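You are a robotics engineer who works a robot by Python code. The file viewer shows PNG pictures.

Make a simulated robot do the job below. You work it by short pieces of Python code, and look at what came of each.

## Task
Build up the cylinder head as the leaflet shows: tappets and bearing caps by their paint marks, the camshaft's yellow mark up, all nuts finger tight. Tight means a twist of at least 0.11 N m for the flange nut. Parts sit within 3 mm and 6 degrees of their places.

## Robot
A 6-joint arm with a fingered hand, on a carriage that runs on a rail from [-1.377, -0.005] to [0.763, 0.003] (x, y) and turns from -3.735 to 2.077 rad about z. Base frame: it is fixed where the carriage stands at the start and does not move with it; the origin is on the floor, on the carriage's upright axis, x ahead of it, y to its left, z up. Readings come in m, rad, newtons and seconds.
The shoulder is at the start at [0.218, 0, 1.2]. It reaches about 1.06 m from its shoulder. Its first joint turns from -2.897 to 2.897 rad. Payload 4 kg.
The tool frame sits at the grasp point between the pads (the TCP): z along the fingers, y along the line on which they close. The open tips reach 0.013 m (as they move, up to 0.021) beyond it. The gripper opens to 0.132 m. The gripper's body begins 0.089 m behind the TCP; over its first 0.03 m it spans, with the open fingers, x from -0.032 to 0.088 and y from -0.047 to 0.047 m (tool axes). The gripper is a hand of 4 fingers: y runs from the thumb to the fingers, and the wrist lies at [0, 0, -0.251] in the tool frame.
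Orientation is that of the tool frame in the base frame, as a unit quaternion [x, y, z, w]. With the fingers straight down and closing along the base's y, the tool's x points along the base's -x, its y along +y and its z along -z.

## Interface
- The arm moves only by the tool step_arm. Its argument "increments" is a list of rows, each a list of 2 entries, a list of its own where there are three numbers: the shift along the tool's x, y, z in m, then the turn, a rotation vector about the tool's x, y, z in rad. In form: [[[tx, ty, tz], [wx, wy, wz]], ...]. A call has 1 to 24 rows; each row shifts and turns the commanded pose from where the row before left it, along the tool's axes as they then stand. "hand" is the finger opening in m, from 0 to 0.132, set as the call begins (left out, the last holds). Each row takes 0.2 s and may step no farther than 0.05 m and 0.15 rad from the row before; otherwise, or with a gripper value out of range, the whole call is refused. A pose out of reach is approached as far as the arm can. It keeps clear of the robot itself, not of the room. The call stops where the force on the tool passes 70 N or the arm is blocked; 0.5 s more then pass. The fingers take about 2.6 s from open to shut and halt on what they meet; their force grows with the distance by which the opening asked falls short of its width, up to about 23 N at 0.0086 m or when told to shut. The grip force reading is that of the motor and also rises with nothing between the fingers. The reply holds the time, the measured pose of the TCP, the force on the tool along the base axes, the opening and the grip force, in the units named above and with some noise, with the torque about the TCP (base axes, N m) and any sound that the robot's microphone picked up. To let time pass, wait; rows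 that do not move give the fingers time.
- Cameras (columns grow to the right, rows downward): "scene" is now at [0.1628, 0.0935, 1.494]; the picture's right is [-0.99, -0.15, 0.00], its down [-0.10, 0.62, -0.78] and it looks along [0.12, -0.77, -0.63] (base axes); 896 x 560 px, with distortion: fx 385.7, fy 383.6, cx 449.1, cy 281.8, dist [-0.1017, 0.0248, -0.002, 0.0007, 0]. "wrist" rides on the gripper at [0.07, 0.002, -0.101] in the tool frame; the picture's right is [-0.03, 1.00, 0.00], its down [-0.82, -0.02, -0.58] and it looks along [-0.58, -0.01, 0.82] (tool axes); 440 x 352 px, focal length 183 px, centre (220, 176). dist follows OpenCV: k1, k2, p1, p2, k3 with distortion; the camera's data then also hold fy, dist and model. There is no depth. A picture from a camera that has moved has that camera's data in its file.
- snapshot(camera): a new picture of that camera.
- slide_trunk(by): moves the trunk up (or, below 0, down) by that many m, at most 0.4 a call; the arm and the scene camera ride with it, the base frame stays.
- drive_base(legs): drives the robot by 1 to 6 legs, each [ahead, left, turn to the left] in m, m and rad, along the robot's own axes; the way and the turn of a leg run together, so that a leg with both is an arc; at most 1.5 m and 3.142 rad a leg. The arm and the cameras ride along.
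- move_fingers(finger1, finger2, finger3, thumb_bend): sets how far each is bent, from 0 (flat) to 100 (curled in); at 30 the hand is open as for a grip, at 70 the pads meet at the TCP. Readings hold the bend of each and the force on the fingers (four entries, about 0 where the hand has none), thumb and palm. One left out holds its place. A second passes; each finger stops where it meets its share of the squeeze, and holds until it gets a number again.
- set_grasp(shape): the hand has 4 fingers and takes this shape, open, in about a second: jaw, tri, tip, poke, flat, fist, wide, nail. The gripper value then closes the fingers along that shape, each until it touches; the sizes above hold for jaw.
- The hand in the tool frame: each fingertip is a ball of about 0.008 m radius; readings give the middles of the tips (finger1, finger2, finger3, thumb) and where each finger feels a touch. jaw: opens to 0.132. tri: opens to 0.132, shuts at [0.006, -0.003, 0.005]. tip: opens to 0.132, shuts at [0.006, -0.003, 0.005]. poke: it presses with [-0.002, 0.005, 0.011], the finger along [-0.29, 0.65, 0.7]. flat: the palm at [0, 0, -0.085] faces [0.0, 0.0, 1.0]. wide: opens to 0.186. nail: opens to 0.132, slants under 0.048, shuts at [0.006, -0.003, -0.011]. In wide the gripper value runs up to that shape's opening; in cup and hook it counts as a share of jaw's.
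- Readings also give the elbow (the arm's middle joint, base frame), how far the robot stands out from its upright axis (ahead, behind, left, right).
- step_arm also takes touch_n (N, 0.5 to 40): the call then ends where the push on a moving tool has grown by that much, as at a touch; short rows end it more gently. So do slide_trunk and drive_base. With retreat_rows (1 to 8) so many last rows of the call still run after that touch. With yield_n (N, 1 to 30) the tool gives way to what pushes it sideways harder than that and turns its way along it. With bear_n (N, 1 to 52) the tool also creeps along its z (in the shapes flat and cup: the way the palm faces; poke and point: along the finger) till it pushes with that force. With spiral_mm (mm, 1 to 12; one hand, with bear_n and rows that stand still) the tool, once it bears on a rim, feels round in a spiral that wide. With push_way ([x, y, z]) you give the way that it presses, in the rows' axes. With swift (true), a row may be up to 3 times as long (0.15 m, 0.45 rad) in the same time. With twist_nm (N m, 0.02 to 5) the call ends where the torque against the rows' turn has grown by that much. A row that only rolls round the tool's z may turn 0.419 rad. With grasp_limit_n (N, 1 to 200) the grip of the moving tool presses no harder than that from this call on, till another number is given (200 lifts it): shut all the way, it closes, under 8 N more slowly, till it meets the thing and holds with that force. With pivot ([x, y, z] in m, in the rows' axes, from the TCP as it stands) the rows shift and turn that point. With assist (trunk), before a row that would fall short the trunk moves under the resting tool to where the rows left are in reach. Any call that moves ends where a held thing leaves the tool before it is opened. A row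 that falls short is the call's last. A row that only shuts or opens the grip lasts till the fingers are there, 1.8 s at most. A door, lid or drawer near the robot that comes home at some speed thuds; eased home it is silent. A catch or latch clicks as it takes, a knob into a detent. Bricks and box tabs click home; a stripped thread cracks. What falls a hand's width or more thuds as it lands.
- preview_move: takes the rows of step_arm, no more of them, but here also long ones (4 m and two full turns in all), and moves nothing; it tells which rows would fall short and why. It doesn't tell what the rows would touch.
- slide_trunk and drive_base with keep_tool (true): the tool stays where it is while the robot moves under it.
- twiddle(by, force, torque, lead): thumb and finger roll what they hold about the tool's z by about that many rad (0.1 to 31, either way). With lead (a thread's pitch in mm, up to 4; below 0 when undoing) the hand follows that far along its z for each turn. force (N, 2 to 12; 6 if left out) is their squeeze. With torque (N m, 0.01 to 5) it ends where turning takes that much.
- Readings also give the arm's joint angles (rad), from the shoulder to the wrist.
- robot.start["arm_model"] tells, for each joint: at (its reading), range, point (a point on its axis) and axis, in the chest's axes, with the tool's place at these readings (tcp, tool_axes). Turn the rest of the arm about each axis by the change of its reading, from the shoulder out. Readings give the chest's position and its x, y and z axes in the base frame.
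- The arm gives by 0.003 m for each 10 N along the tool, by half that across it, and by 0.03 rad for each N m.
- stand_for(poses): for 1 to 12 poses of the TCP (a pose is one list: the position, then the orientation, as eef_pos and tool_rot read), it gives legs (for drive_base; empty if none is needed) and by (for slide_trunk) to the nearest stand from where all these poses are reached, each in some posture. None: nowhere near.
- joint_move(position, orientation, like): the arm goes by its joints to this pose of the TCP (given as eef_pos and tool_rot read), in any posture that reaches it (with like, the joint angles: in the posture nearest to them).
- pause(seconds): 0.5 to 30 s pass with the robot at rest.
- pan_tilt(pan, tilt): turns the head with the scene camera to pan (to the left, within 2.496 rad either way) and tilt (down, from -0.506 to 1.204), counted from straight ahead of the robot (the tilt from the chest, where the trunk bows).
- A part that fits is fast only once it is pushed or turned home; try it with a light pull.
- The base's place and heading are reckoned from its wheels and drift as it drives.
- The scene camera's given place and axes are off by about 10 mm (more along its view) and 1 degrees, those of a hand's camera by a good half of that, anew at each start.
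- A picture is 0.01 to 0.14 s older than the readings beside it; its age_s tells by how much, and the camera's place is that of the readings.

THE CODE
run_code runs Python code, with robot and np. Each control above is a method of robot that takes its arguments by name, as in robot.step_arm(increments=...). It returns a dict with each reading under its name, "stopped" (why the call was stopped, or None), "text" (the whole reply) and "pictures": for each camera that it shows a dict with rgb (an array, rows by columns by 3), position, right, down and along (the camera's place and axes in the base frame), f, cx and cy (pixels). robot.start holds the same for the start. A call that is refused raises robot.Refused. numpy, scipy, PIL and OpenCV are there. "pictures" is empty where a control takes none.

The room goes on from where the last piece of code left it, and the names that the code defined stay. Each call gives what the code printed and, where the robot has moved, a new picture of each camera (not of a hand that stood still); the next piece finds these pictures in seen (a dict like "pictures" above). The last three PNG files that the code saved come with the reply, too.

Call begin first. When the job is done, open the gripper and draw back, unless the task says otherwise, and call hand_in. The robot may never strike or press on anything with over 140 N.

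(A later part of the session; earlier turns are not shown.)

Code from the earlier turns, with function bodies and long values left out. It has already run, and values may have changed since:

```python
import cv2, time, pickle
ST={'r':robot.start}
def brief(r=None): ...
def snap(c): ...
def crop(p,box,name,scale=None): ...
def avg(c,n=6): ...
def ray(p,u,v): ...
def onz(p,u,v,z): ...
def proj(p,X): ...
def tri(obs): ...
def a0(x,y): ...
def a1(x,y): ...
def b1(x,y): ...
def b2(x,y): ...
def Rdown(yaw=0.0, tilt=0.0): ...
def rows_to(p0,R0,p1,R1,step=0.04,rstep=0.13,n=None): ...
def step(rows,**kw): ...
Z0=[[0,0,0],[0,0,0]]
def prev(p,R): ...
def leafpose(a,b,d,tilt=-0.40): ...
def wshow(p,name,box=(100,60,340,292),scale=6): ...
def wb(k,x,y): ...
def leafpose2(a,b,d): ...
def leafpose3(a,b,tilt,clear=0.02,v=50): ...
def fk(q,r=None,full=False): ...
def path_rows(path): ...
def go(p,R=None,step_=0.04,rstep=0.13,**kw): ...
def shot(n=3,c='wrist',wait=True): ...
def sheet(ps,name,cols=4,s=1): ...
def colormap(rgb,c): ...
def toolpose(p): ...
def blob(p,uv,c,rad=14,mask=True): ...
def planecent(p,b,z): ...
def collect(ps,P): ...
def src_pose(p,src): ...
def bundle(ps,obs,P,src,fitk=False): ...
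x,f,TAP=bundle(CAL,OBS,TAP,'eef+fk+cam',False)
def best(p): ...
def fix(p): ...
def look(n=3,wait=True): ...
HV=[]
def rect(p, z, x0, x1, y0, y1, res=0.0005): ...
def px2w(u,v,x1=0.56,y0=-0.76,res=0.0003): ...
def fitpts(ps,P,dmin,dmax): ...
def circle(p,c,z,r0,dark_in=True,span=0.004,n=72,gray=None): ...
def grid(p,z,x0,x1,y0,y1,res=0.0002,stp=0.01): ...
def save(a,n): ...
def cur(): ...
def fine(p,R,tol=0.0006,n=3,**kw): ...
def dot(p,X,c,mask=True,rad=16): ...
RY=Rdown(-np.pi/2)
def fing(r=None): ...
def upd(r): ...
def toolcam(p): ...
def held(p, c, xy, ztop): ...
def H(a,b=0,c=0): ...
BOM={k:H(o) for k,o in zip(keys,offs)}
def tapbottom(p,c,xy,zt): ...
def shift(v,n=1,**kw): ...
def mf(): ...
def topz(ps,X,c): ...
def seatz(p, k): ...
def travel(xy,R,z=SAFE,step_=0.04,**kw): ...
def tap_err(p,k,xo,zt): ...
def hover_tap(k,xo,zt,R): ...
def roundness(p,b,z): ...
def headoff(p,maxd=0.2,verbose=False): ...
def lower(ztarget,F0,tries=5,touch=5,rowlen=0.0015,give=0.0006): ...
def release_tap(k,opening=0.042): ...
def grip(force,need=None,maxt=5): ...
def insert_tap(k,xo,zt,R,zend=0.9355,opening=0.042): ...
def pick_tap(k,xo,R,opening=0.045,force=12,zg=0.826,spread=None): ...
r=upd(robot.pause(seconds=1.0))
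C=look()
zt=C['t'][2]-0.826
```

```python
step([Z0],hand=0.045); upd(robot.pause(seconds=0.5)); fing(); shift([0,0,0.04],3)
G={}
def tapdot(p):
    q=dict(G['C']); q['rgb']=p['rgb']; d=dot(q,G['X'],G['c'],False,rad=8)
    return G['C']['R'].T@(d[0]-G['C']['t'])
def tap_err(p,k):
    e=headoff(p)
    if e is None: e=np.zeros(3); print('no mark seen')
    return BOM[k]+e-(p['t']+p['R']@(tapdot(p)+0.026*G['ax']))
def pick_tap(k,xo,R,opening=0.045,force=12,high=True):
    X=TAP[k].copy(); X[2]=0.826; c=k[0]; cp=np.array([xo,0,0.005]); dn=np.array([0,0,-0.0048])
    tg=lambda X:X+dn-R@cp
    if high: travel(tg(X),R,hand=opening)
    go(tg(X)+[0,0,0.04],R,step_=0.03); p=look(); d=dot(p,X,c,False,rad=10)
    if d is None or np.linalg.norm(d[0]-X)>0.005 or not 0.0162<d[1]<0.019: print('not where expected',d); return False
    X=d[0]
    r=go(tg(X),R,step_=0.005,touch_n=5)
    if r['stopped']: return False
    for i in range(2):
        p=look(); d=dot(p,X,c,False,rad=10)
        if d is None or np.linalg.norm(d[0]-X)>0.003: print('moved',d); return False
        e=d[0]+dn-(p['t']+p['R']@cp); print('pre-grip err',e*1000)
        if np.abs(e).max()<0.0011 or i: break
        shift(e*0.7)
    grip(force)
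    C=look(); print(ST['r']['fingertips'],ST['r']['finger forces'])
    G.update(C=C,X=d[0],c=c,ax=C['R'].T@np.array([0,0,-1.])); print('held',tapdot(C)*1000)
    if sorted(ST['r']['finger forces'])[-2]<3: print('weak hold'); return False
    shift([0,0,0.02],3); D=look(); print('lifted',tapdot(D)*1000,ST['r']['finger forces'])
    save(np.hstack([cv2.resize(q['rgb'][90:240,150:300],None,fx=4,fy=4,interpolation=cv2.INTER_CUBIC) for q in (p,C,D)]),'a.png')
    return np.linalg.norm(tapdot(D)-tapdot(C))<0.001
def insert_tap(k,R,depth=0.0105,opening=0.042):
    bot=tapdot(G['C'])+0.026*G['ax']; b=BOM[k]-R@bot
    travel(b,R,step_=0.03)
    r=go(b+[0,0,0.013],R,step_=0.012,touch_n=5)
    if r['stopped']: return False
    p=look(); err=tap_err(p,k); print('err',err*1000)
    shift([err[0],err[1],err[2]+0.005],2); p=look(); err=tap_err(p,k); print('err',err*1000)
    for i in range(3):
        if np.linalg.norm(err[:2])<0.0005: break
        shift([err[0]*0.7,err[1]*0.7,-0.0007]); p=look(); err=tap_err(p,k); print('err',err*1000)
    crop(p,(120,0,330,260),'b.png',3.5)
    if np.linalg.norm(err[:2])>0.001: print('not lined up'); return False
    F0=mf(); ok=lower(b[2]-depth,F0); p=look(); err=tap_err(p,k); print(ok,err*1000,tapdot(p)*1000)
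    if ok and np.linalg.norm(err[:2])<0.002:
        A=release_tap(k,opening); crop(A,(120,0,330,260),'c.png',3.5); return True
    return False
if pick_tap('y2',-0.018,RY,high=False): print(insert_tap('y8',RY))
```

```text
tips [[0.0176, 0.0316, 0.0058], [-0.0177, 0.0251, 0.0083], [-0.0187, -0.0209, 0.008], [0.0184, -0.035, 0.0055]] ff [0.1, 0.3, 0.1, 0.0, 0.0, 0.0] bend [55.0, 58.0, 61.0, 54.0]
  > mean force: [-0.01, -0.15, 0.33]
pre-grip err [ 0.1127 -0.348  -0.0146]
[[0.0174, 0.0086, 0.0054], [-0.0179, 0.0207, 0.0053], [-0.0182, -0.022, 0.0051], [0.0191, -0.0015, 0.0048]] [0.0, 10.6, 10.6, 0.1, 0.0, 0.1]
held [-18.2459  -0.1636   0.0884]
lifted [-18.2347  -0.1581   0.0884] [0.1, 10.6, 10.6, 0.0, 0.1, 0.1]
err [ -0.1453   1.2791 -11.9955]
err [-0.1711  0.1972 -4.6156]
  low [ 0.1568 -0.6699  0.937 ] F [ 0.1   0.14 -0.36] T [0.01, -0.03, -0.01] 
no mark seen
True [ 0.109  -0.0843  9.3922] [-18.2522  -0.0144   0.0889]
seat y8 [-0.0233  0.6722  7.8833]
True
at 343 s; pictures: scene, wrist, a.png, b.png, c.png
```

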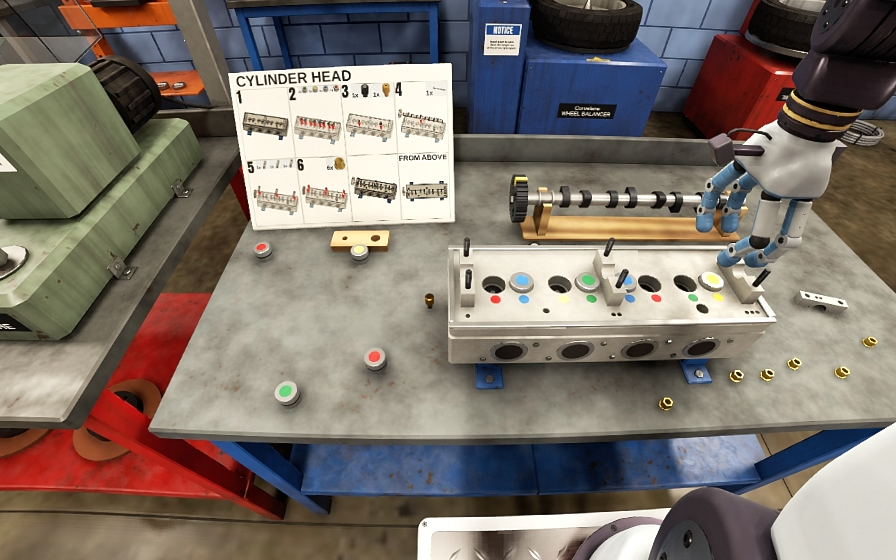

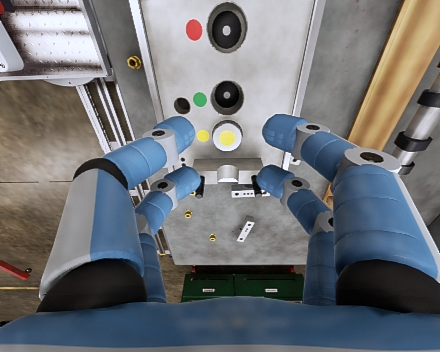

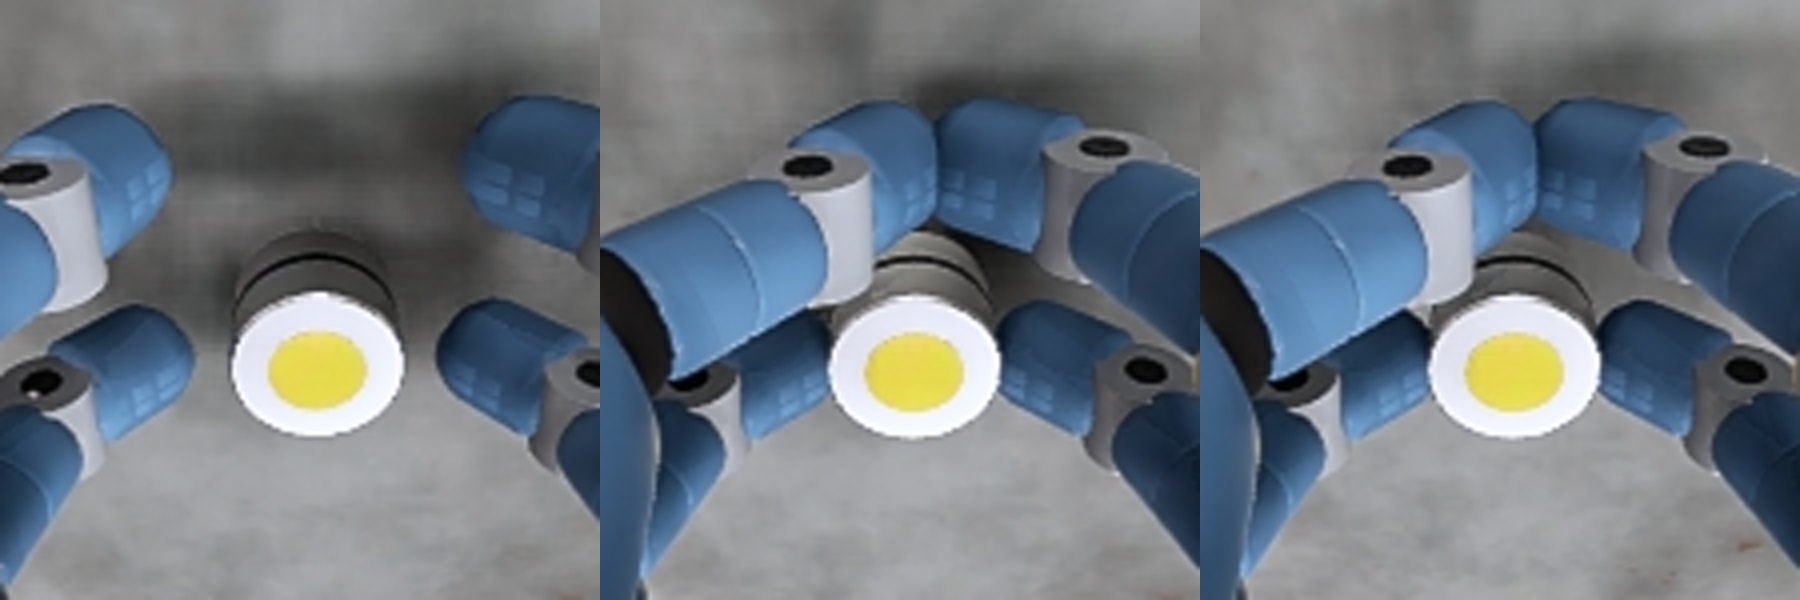

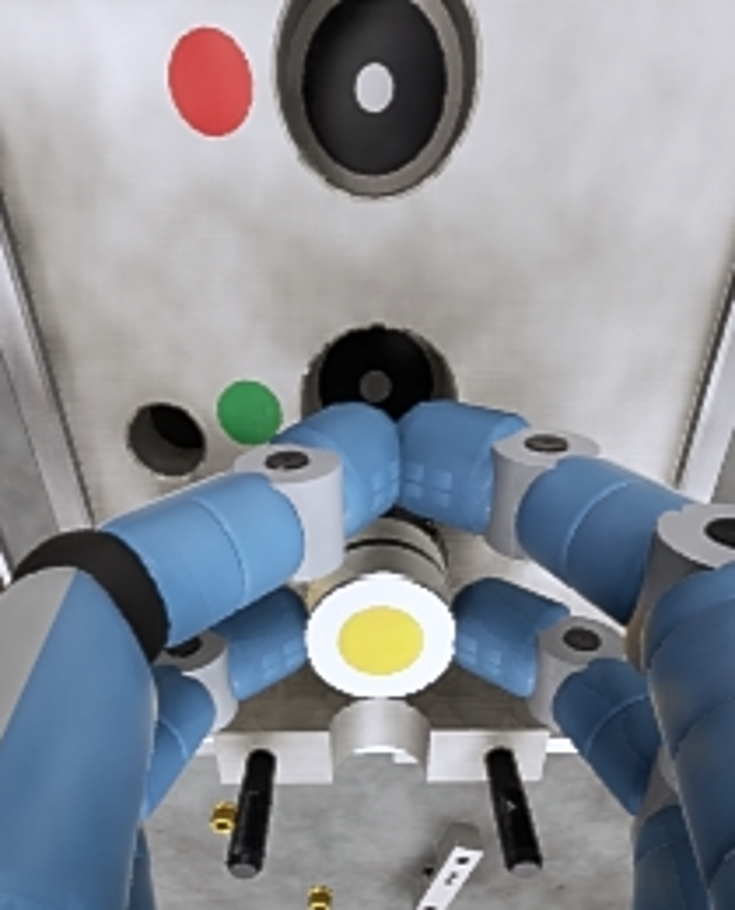

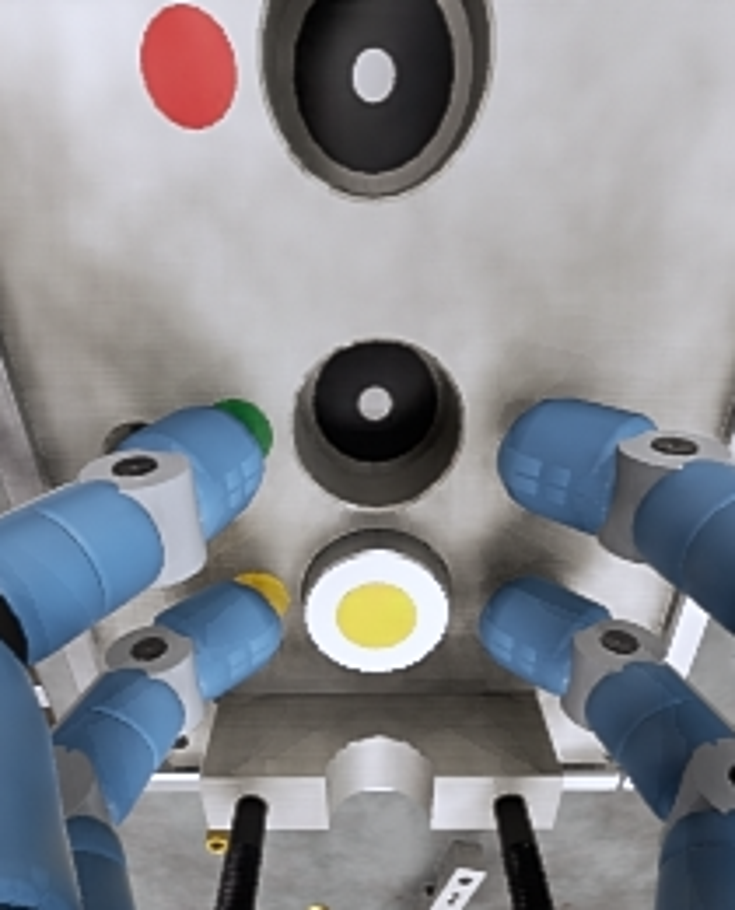

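```python
t,R=cur(); go([t[0],t[1],1.03],R); upd(robot.set_grasp(shape='jaw'))
if pick_tap('g2',-0.018,RY): print(insert_tap('g7',RY))
```

```text
pre-grip err [-0.4305 -0.1929 -0.1023]
[[0.0175, 0.0034, 0.0032], [-0.0189, 0.0215, 0.0053], [-0.0182, -0.0206, 0.0049], [0.019, -0.0066, 0.0037]] [0.0, 10.2, 10.2, 0.1, 0.1, 0.1]
held [-18.6409   0.2779  -0.3071]
lifted [-18.6218   0.2539  -0.3071] [0.1, 10.2, 10.1, 0.0, 0.0, 0.0]
err [ -0.4429  -0.5848 -12.8301]
err [ 0.5749 -0.0059 -5.217 ]
err [-0.3985  0.0188 -4.2651]
  low [ 0.1951 -0.6685  0.9356] F [0.22 0.06 0.67] T [0.02, -0.05, 0.0] 
True [ 0.6553 -0.1585 10.7305] [-18.6197   0.439   -0.3074]
seat g7 [ 0.023  -0.4422  7.5395]
True
at 386 s; pictures: scene, wrist, a.png, b.png, c.png
```

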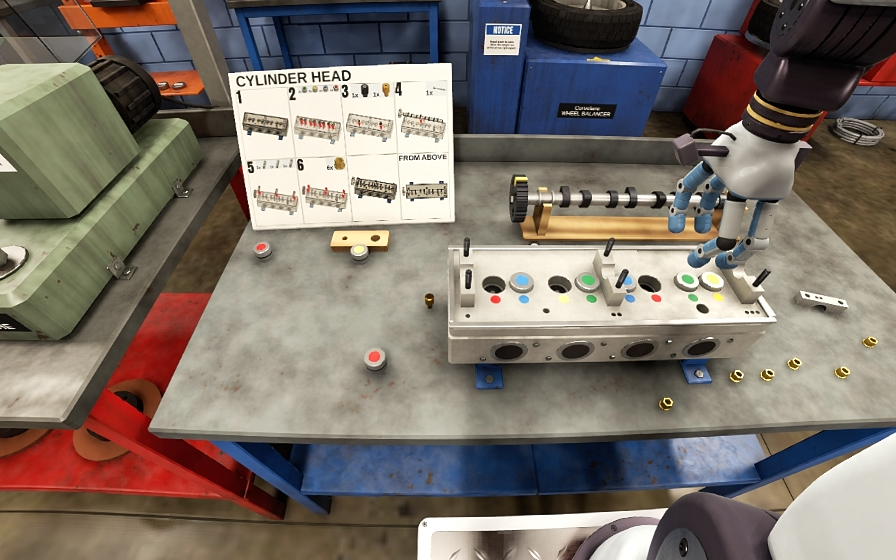

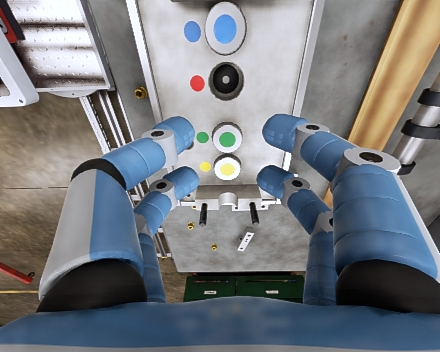

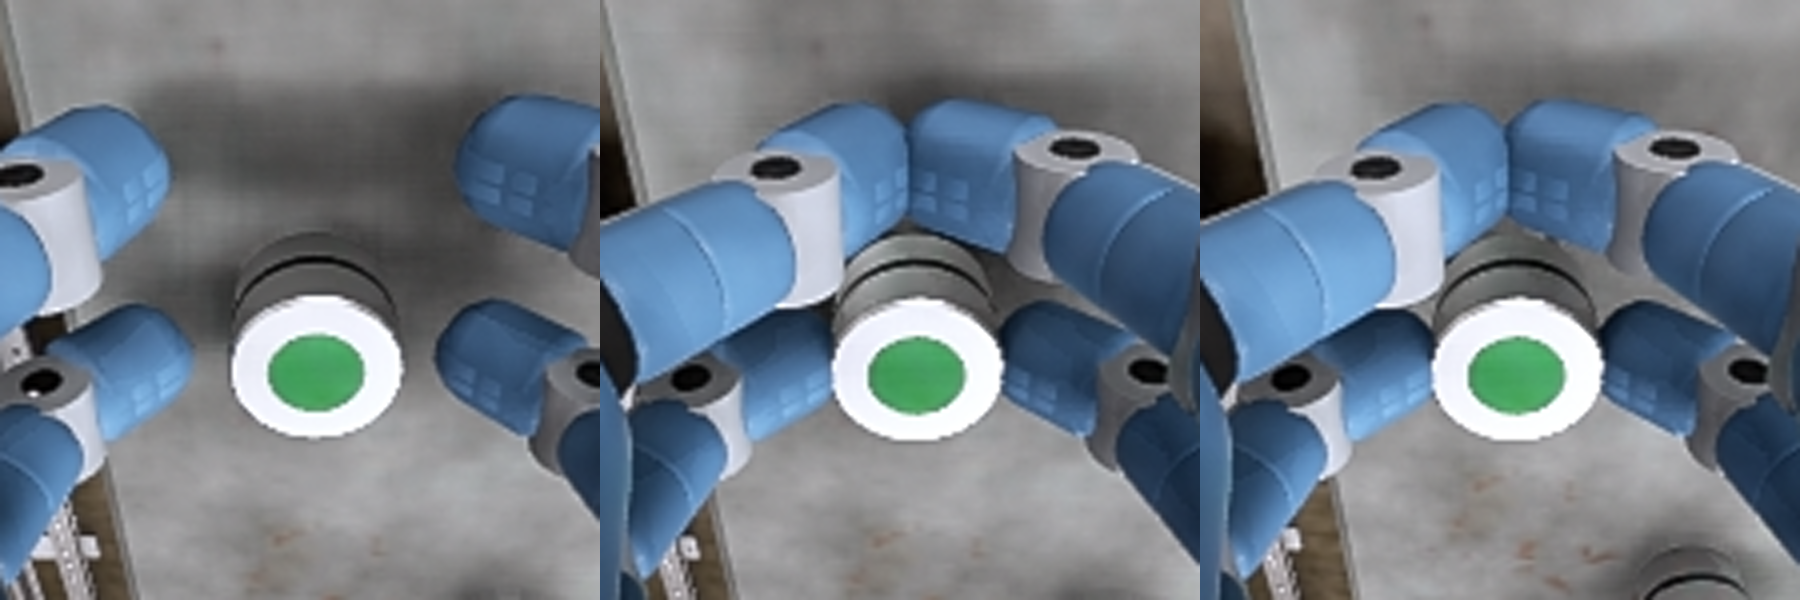

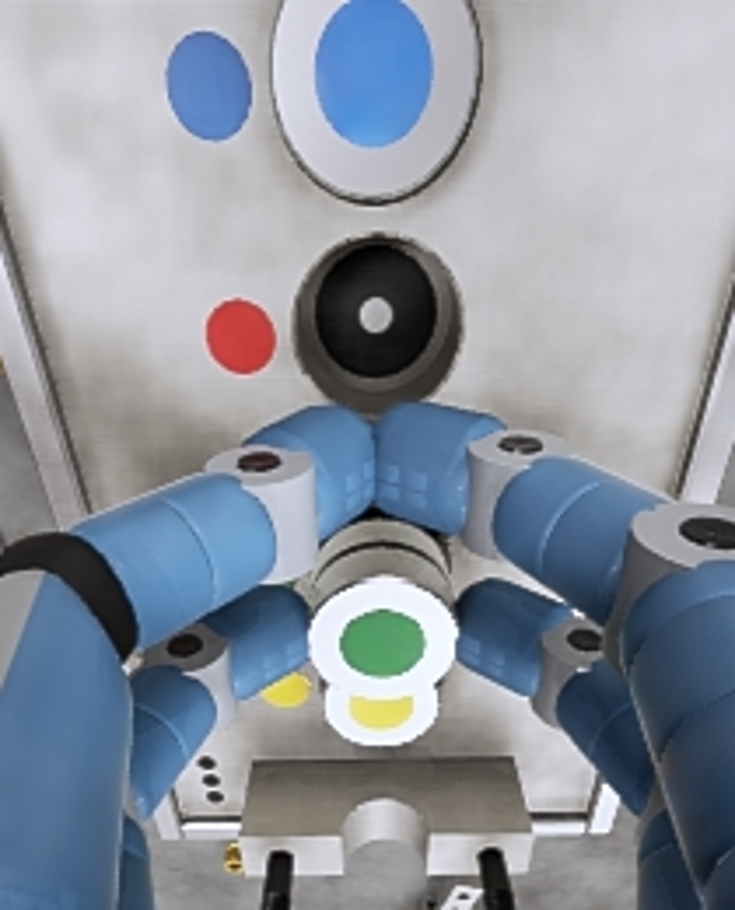

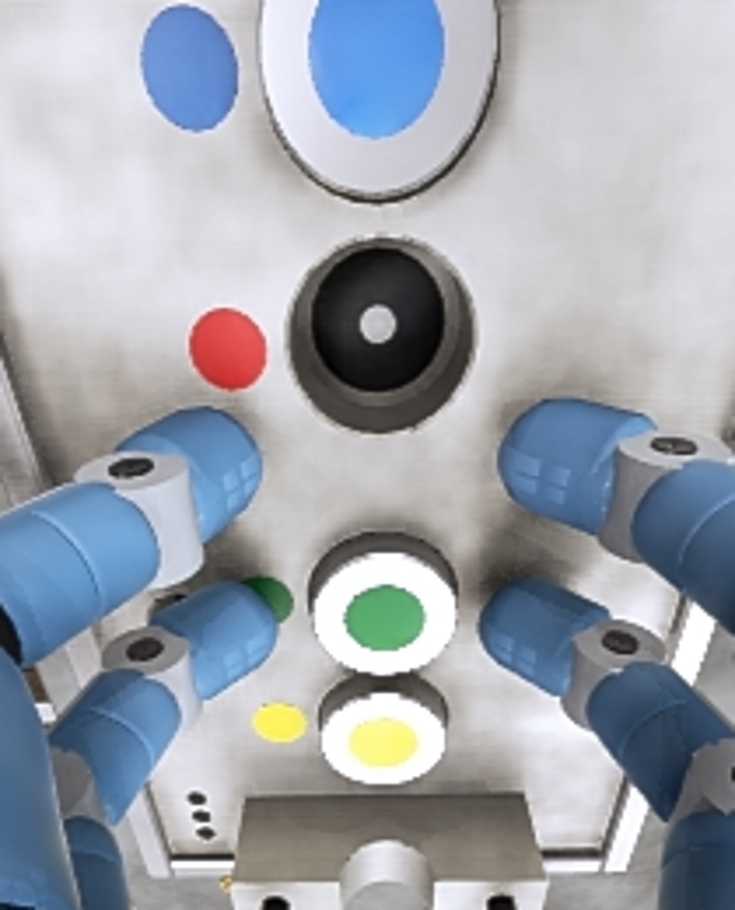

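```python
RT=Rdown(-np.pi/2,-0.24); print(RT[:,0],RT[:,2])
if pick_tap('r2',0.018,RT): print(insert_tap('r6',RT))
```

```text
[ 0.9713  0.     -0.2377] [-0.2377 -0.     -0.9713]
pre-grip err [-1.3758 -0.2289  0.1597]
pre-grip err [-0.0501  0.8137  0.4883]
[[0.0181, 0.0204, 0.0044], [-0.0177, 0.0038, 0.0044], [-0.0178, -0.005, 0.0043], [0.0185, -0.0209, 0.0054]] [10.5, 0.0, 0.1, 0.1, 10.5, 0.1]
held [16.2789 -0.6147 -0.1507]
lifted [16.2876 -0.6098 -0.1529] [10.6, 0.1, 0.0, 0.0, 10.5, 0.1]
err [ -1.35    -0.1816 -11.9049]
err [ 0.1892 -0.3012 -5.0116]
  low [ 0.2151 -0.6698  0.9388] F [ 0.12  0.87 -0.62] T [-0.01, -0.01, -0.01] 
True [ 0.2204  0.1652 11.1854] [16.2972 -1.0367 -0.1567]
seat r6 [ 0.0088 -0.2304  7.285 ]
True
at 418 s; pictures: scene, wrist, a.png, b.png, c.png
```

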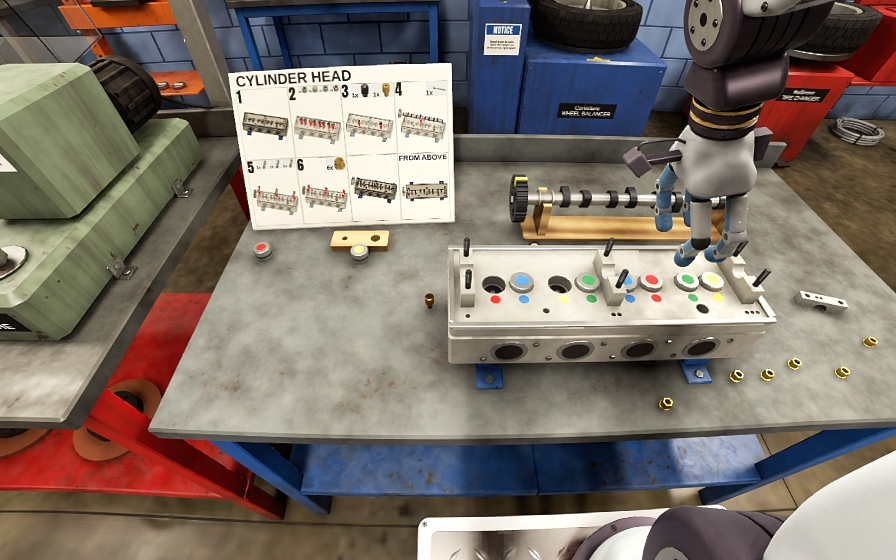

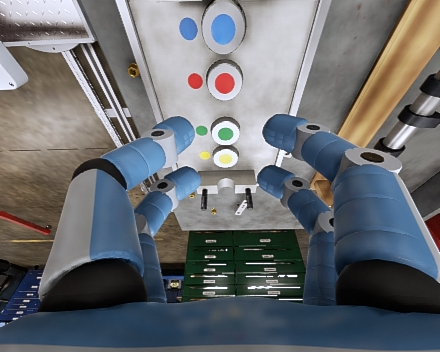

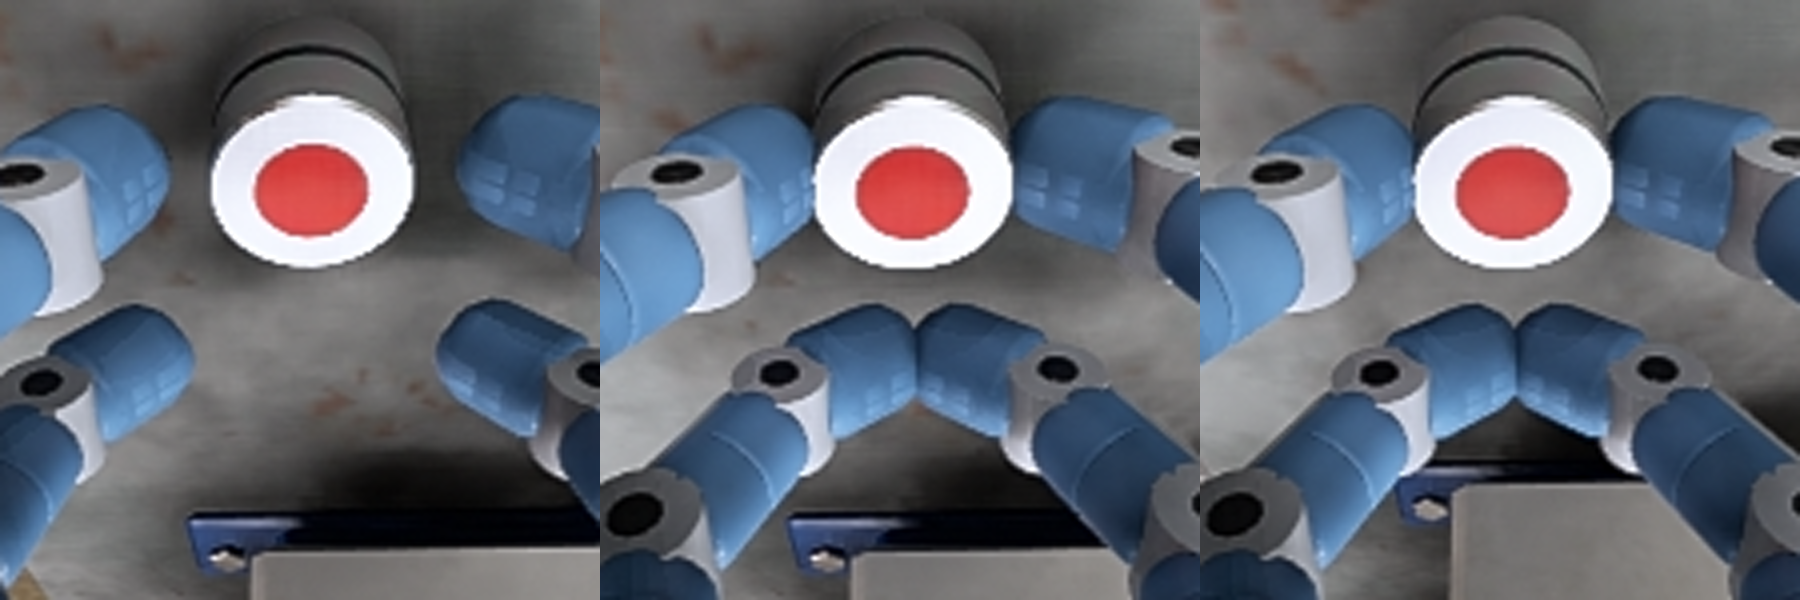

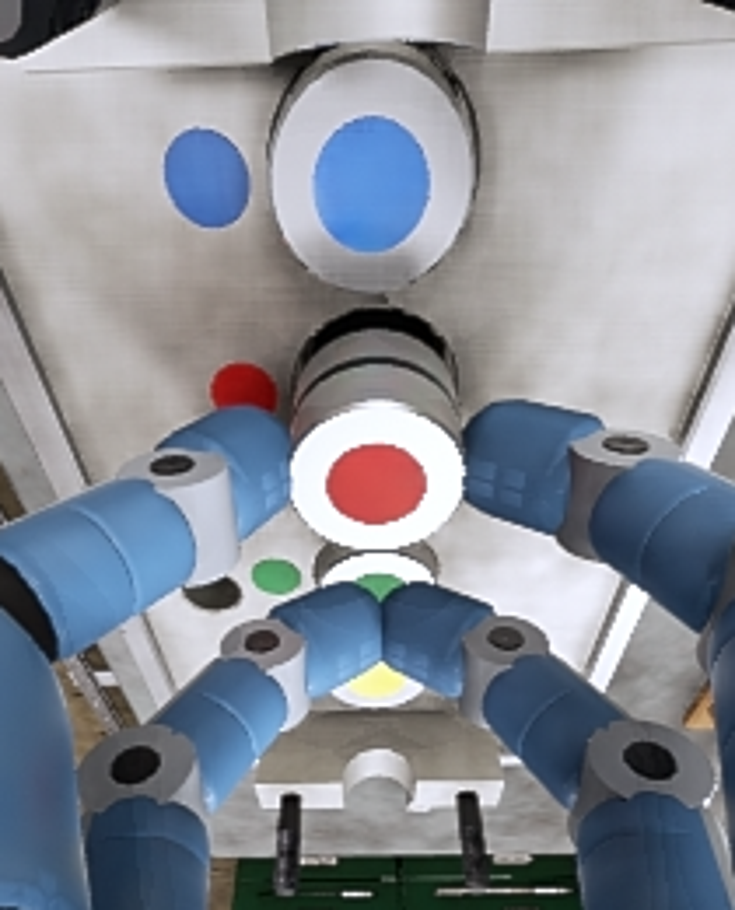

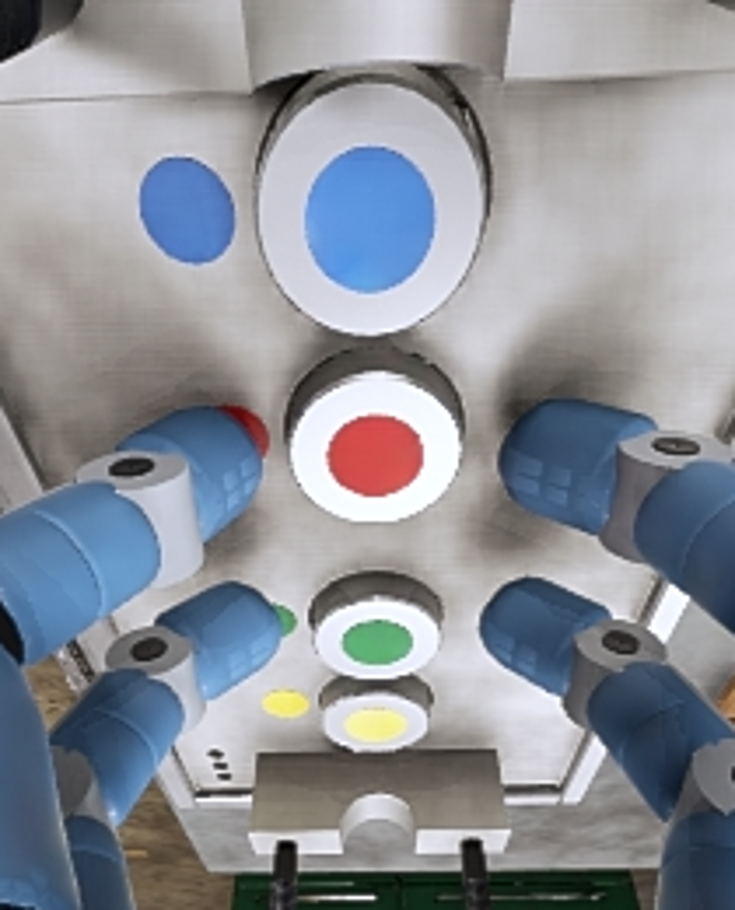

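```python
if pick_tap('y1',-0.018,Rdown(0,0.24)): print(insert_tap('y3',Rdown(-np.pi/2,0.24)))
```

```text
pre-grip err [-0.3292  0.0766  0.3832]
[[0.0181, 0.0059, 0.0063], [-0.017, 0.0209, 0.0058], [-0.0183, -0.0214, 0.0052], [0.0183, -0.0037, 0.0044]] [0.0, 9.9, 10.0, 0.0, 0.0, 0.0]
held [-17.0643  -0.0439  -0.251 ]
lifted [-17.0677  -0.0422  -0.2518] [0.0, 10.0, 10.0, 0.0, 0.0, 0.0]
err [  1.24     0.2707 -12.9748]
err [-0.8023  0.3803 -4.8328]
err [ 0.16    0.5191 -4.2673]
err [ 0.1529 -0.5353 -3.582 ]
err [ 0.1221 -0.4875 -2.5533]
  low [ 0.378  -0.6688  0.94  ] F [ 0.68 -0.27  0.11] T [0.01, -0.01, -0.01] 
True [-0.0026 -0.0666 10.0808] [-17.0714   0.1566  -0.253 ]
seat y3 [ 0.0014 -0.0182  7.4999]
True
at 451 s; pictures: scene, wrist, a.png, b.png, c.png
```

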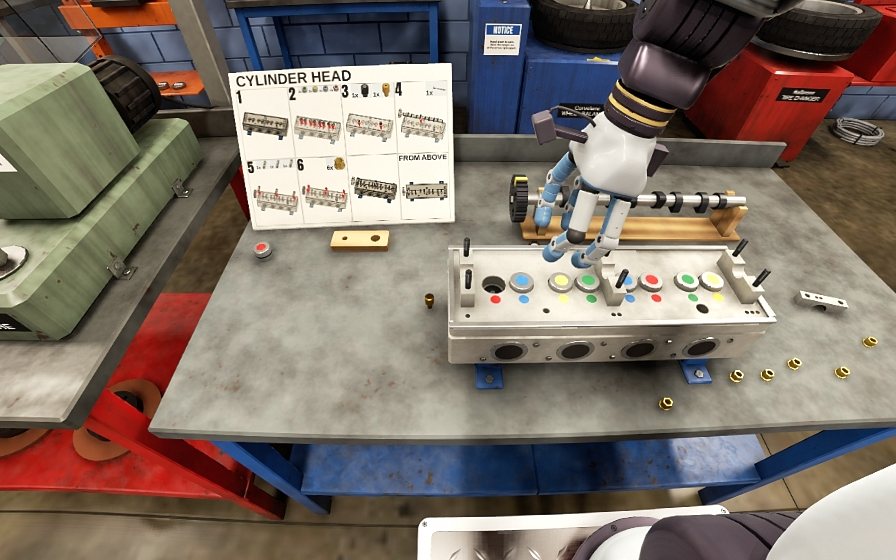

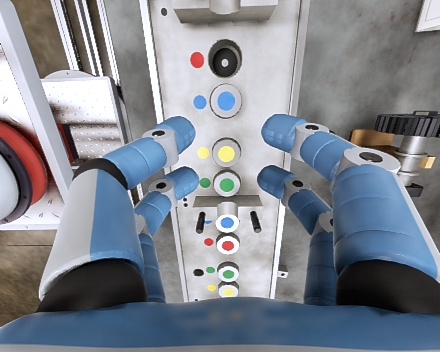

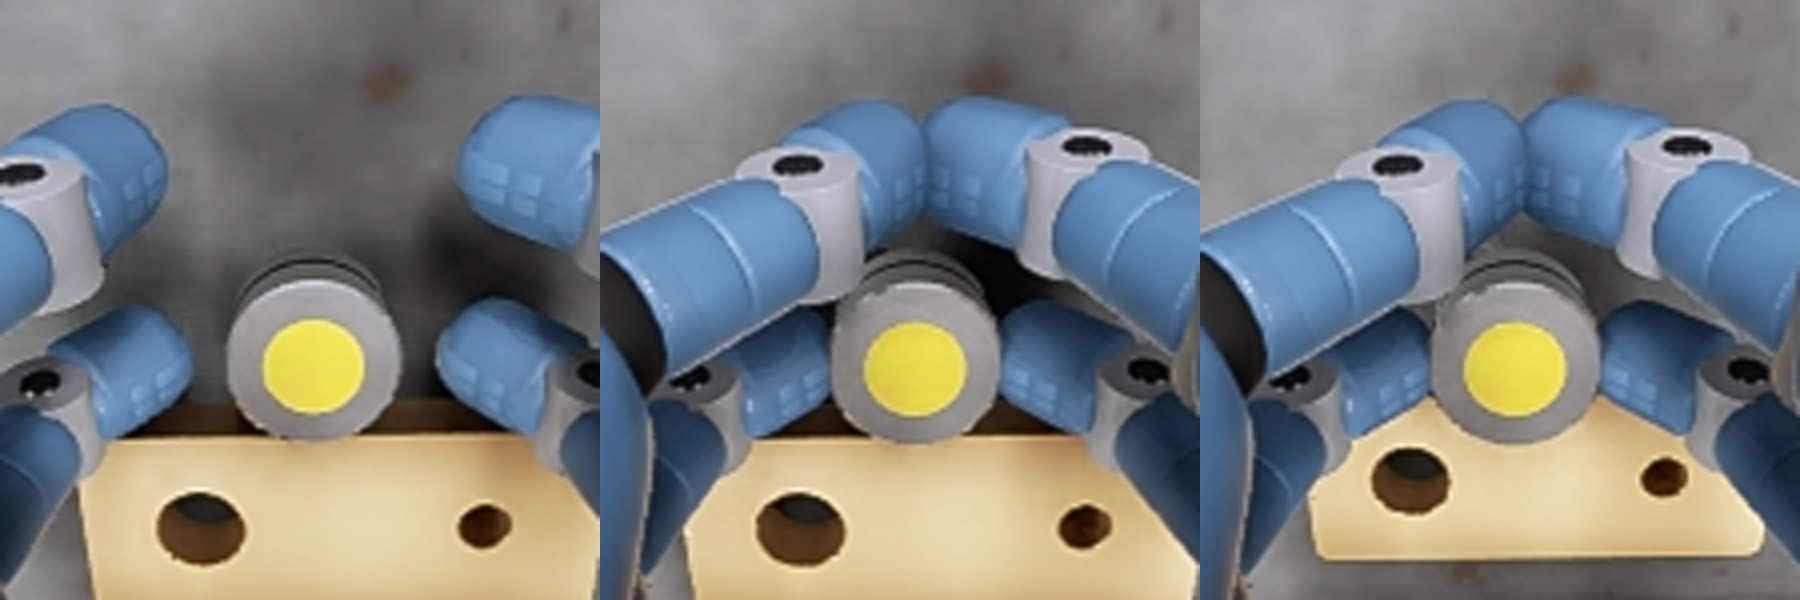

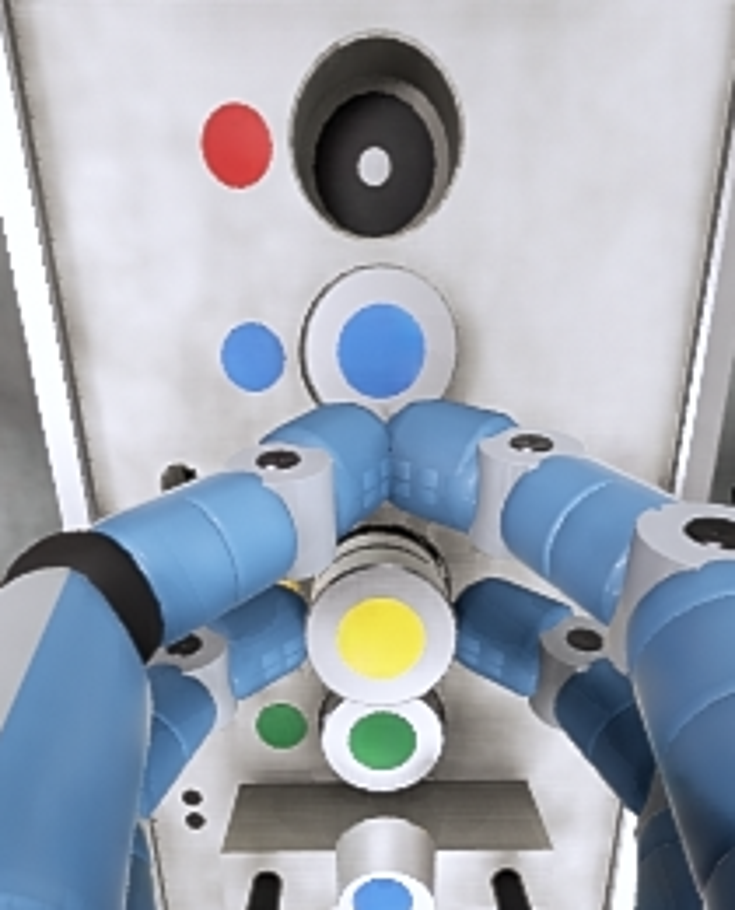

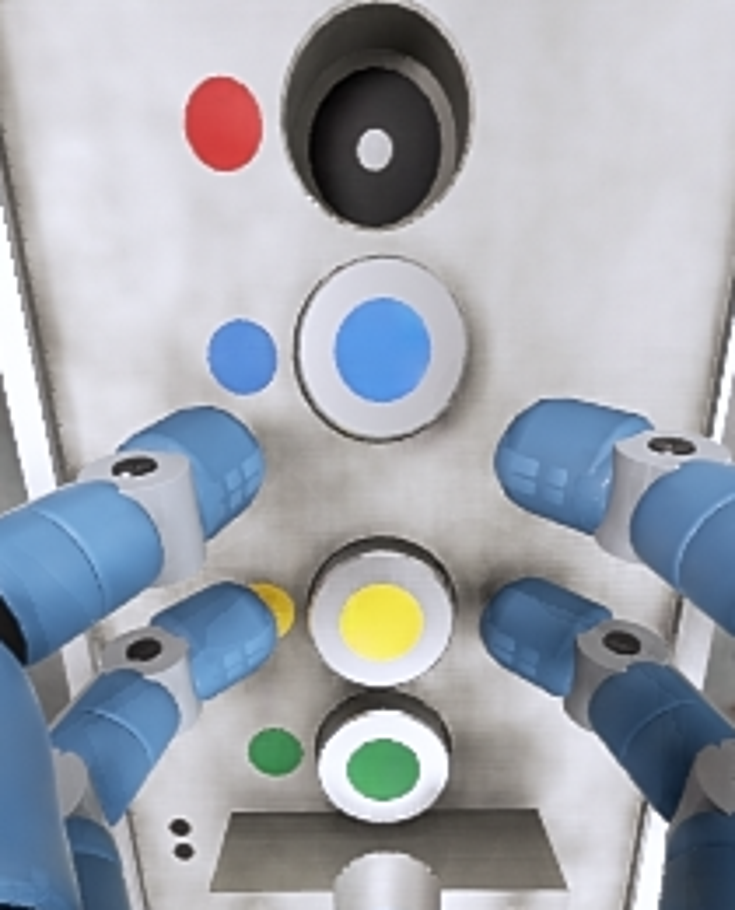

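```python
Rp=Rdown(0,-0.24); txt=prev([0.8705,-0.858,1.02],Rp); print(txt)
if txt.startswith('every'):
    if pick_tap('r1',0.018,Rp): print(insert_tap('r1',RT))
```

```text
every row is in reach
fingertips at the last pose, as now bent (base frame): [[0.898, -0.842, 1.01], [0.899, -0.877, 1.018], [0.84, -0.876, 1.019], [0.841, -0.84, 1.01]]
pre-grip err [-1.5525  0.8487 -0.0118]
pre-grip err [ 0.4706 -0.6458 -1.0545]
[[0.018, 0.0215, 0.0037], [-0.0181, 0.0063, 0.0046], [-0.018, -0.004, 0.0052], [0.019, -0.0198, 0.0041]] [9.3, 0.0, 0.0, 0.0, 9.4, 0.1]
held [16.446   1.1176  1.0654]
lifted [16.429   1.1339  1.0696] [9.4, 0.0, 0.1, 0.0, 9.4, 0.0]
err [ -0.6617   0.5962 -12.5167]
no mark seen
err [-0.192  -0.5007 -4.9676]
no mark seen
err [-0.2081 -0.4603 -5.1313]
no mark seen
err [-0.6029  0.7243 -4.1986]
no mark seen
err [ 1.0808 -0.4065 -2.6198]
not lined up
False
at 478 s; pictures: scene, wrist, a.png, b.png
```

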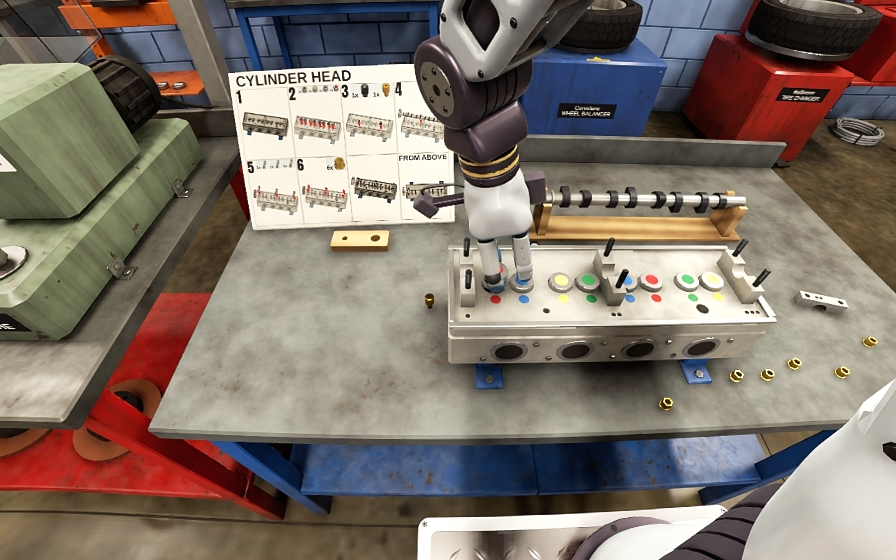

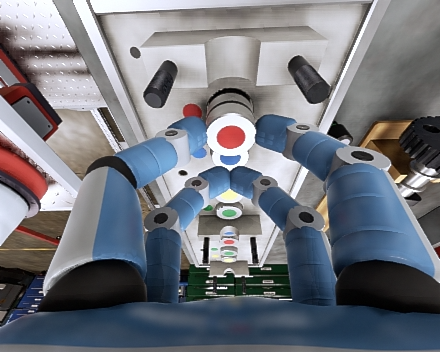

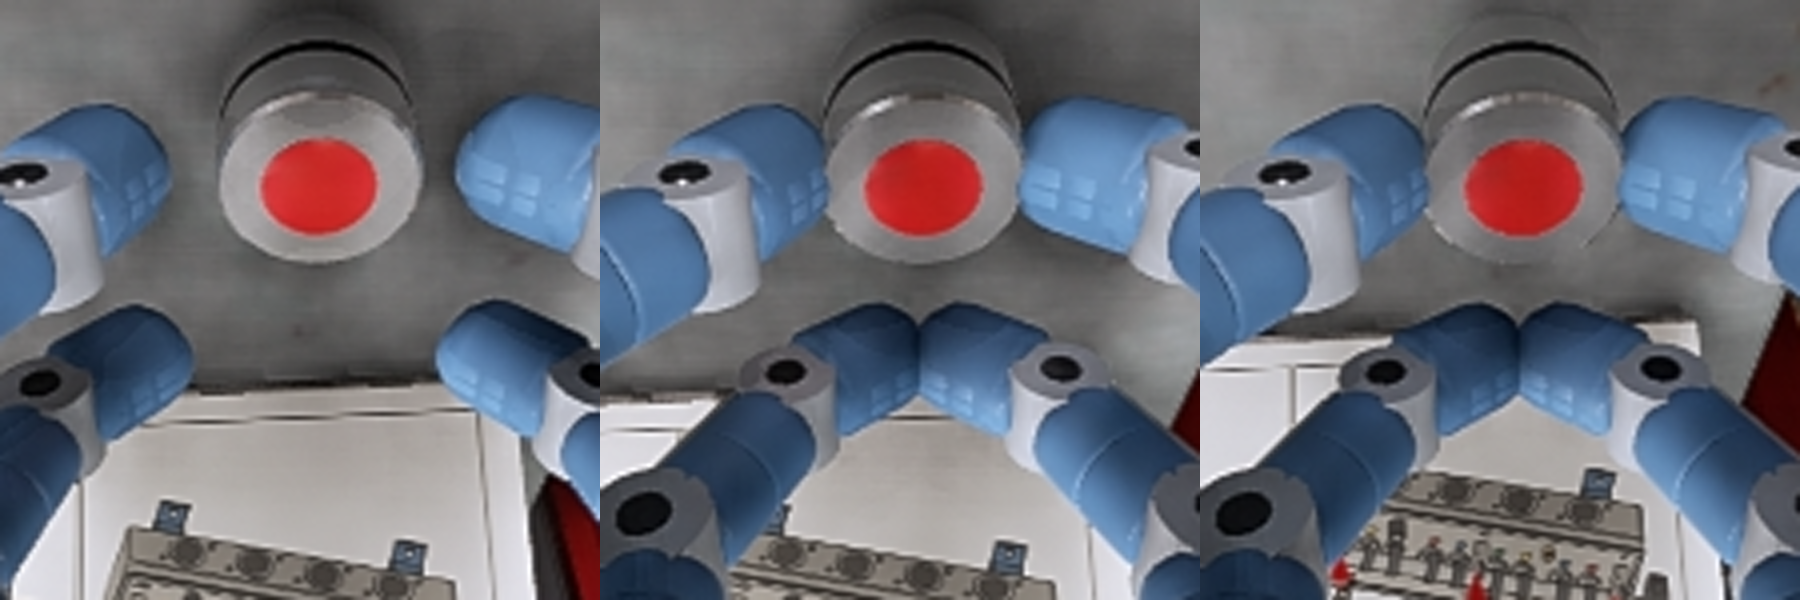

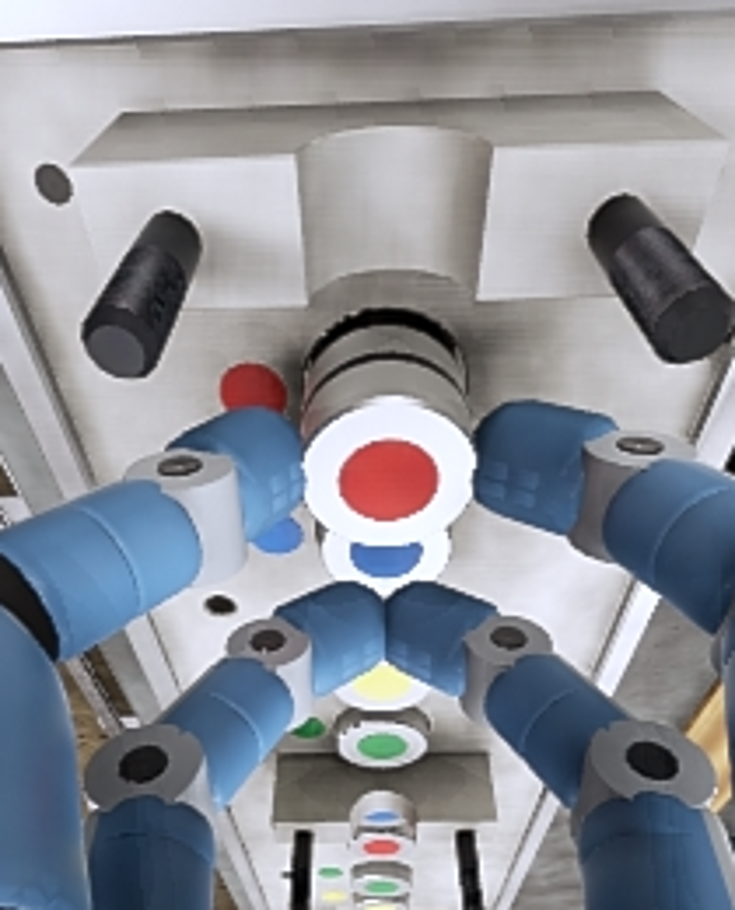

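```python
def darkblob(p,X,rmax=0.0033):
    # centroid of a small dark dot on the plane z=X[2], in a rectified patch
    im,xs,ys=rect(p,X[2],X[0]-0.007,X[0]+0.007,X[1]-0.007,X[1]+0.007,0.0001); g=im.astype(float).mean(2)
    XX,YY=np.meshgrid(xs,ys); c=X[:2].copy()
    u,v=proj(p,X)
    if not(8<u<432 and 8<v<344): return None
    for it in range(6):
        rr=np.hypot(XX-c[0],YY-c[1]); bg=np.percentile(g[(rr<rmax+0.001)],85); fg=np.percentile(g[rr<rmax],15)
        if bg-fg<35: return None
        w=np.clip((bg-g)/(bg-fg)*1.6-0.3,0,1)*(rr<rmax)
        c=np.array([(w*XX).sum(),(w*YY).sum()])/w.sum()
    return np.array([*c,X[2]]),2*np.sqrt(w.sum()/np.pi)*0.0001
DD={'d1':H(0.195,0.054),'d2a':H(0.004,0.054),'d2b':H(-0.004,0.054),'d3a':H(-0.187,0.054),'d3b':H(-0.195,0.054),'d3c':H(-0.203,0.054)}
for k,X in DD.items():
    es=[]
    for q in HV[:11]:
        if np.linalg.norm(q['position']-X)>0.23: continue
        d=darkblob(q,X); e=headoff(q,0.25)
        if d is not None and e is not None and 0.0048<d[1]<0.006: es.append([*((d[0]-e-X)*1000)[:2],d[1]*1000])
    print(k,np.round(es,2).tolist())
p=look(); print(darkblob(p,DD['d1']),DD['d1'])
```

```text
d1 [[-0.12, 0.08, 5.59], [-0.31, -0.15, 5.4]]
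d2a [[-0.13, -0.25, 5.41], [-0.12, -0.37, 5.51], [-0.05, -0.02, 5.51], [-0.11, -0.15, 5.41], [-0.12, -0.2, 5.37]]
d2b [[-0.1, -0.31, 5.45], [-0.15, -0.34, 5.56], [-0.05, -0.04, 5.61], [-0.13, -0.14, 5.43], [-0.06, -0.22, 5.38]]
d3a [[0.13, -0.49, 5.42], [0.15, -0.47, 5.48], [0.04, -0.42, 5.29]]
d3b [[0.14, -0.54, 5.48], [0.1, -0.46, 5.5]]
d3c [[0.1, -0.61, 5.5], [0.14, -0.54, 5.55]]
(array([ 0.4902, -0.6139,  0.9203]), np.float64(0.005668517408130785)) [ 0.4905 -0.6139  0.9203]
at 479 s; pictures: scene, wrist
```

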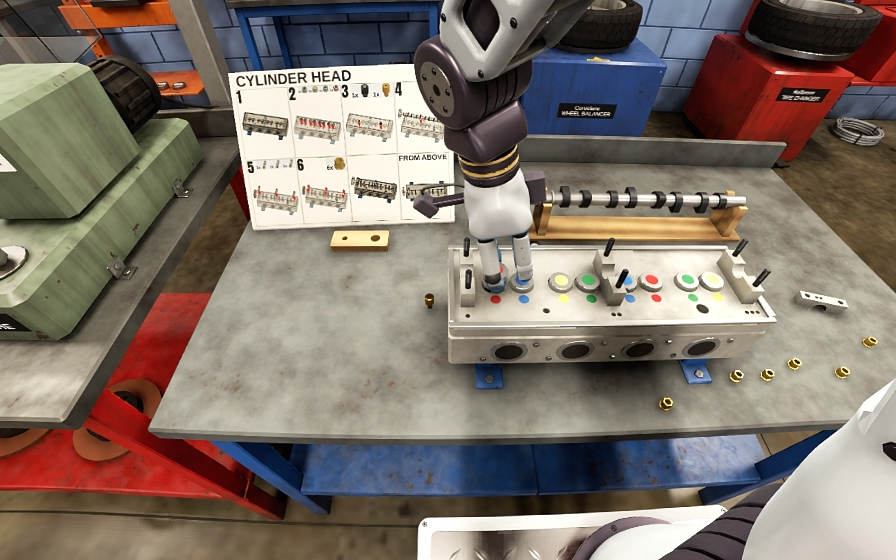

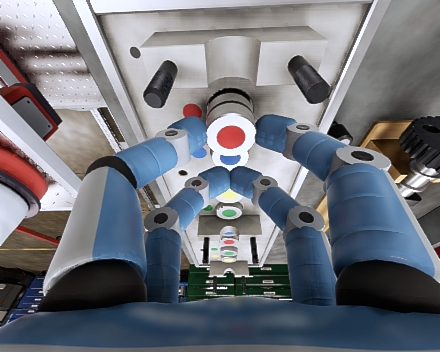

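```python
DD['d1']=DD['d1']+[-0.0002,0,0]
for k in('d2a','d2b'): DD[k]=DD[k]+[-0.0001,-0.0002,0]
for k in('d3a','d3b','d3c'): DD[k]=DD[k]+[0.0001,-0.0005,0]
headoff_c=headoff
def headoff(p,maxd=0.2,verbose=False):
    e=headoff_c(p,maxd,verbose)
    if e is not None: return e
    es=[]
    for k,X in DD.items():
        if np.linalg.norm(p['position']-X)>maxd or (X-p['position'])@p['along']<0.03: continue
        d=darkblob(p,X)
        if d is not None and 0.0051<d[1]<0.0059 and np.linalg.norm(d[0]-X)<0.003: es.append(d[0]-X)
    return np.mean(es,0) if es else None
for i in range(3):
    err=tap_err(p,'r1'); print(err*1000)
    if np.linalg.norm(err[:2])<0.0006: break
    shift([err[0]*0.6,err[1]*0.6,0]); p=look()
err=tap_err(p,'r1'); print(err*1000)
if np.linalg.norm(err[:2])<0.0009:
    F0=mf(); ok=lower(p['t'][2]+err[2]-0.0105,F0); p=look(); err=tap_err(p,'r1'); print(ok,err*1000,tapdot(p)*1000)
    if ok and np.linalg.norm(err[:2])<0.002:
        A=release_tap('r1'); crop(A,(120,0,330,260),'c.png',3.5)
```

```text
[ 1.0024 -0.4304 -2.5884]
[-0.2005  0.8541 -2.8256]
[ 0.0101 -0.4188 -3.2004]
[ 0.0101 -0.4188 -3.2004]
  low [ 0.437  -0.6672  0.9465] F [ 0.01  0.07 -0.13] T [-0.05, -0.03, -0.04] stop
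  low [ 0.4356 -0.6666  0.9403] F [0.21 0.07 0.29] T [0.02, 0.01, 0.01] 
True [-0.1944  0.2466 10.6427] [16.3288  1.1943  1.0947]
seat r1 [-0.026   0.4323  7.7786]
at 491 s; pictures: scene, wrist, c.png
```

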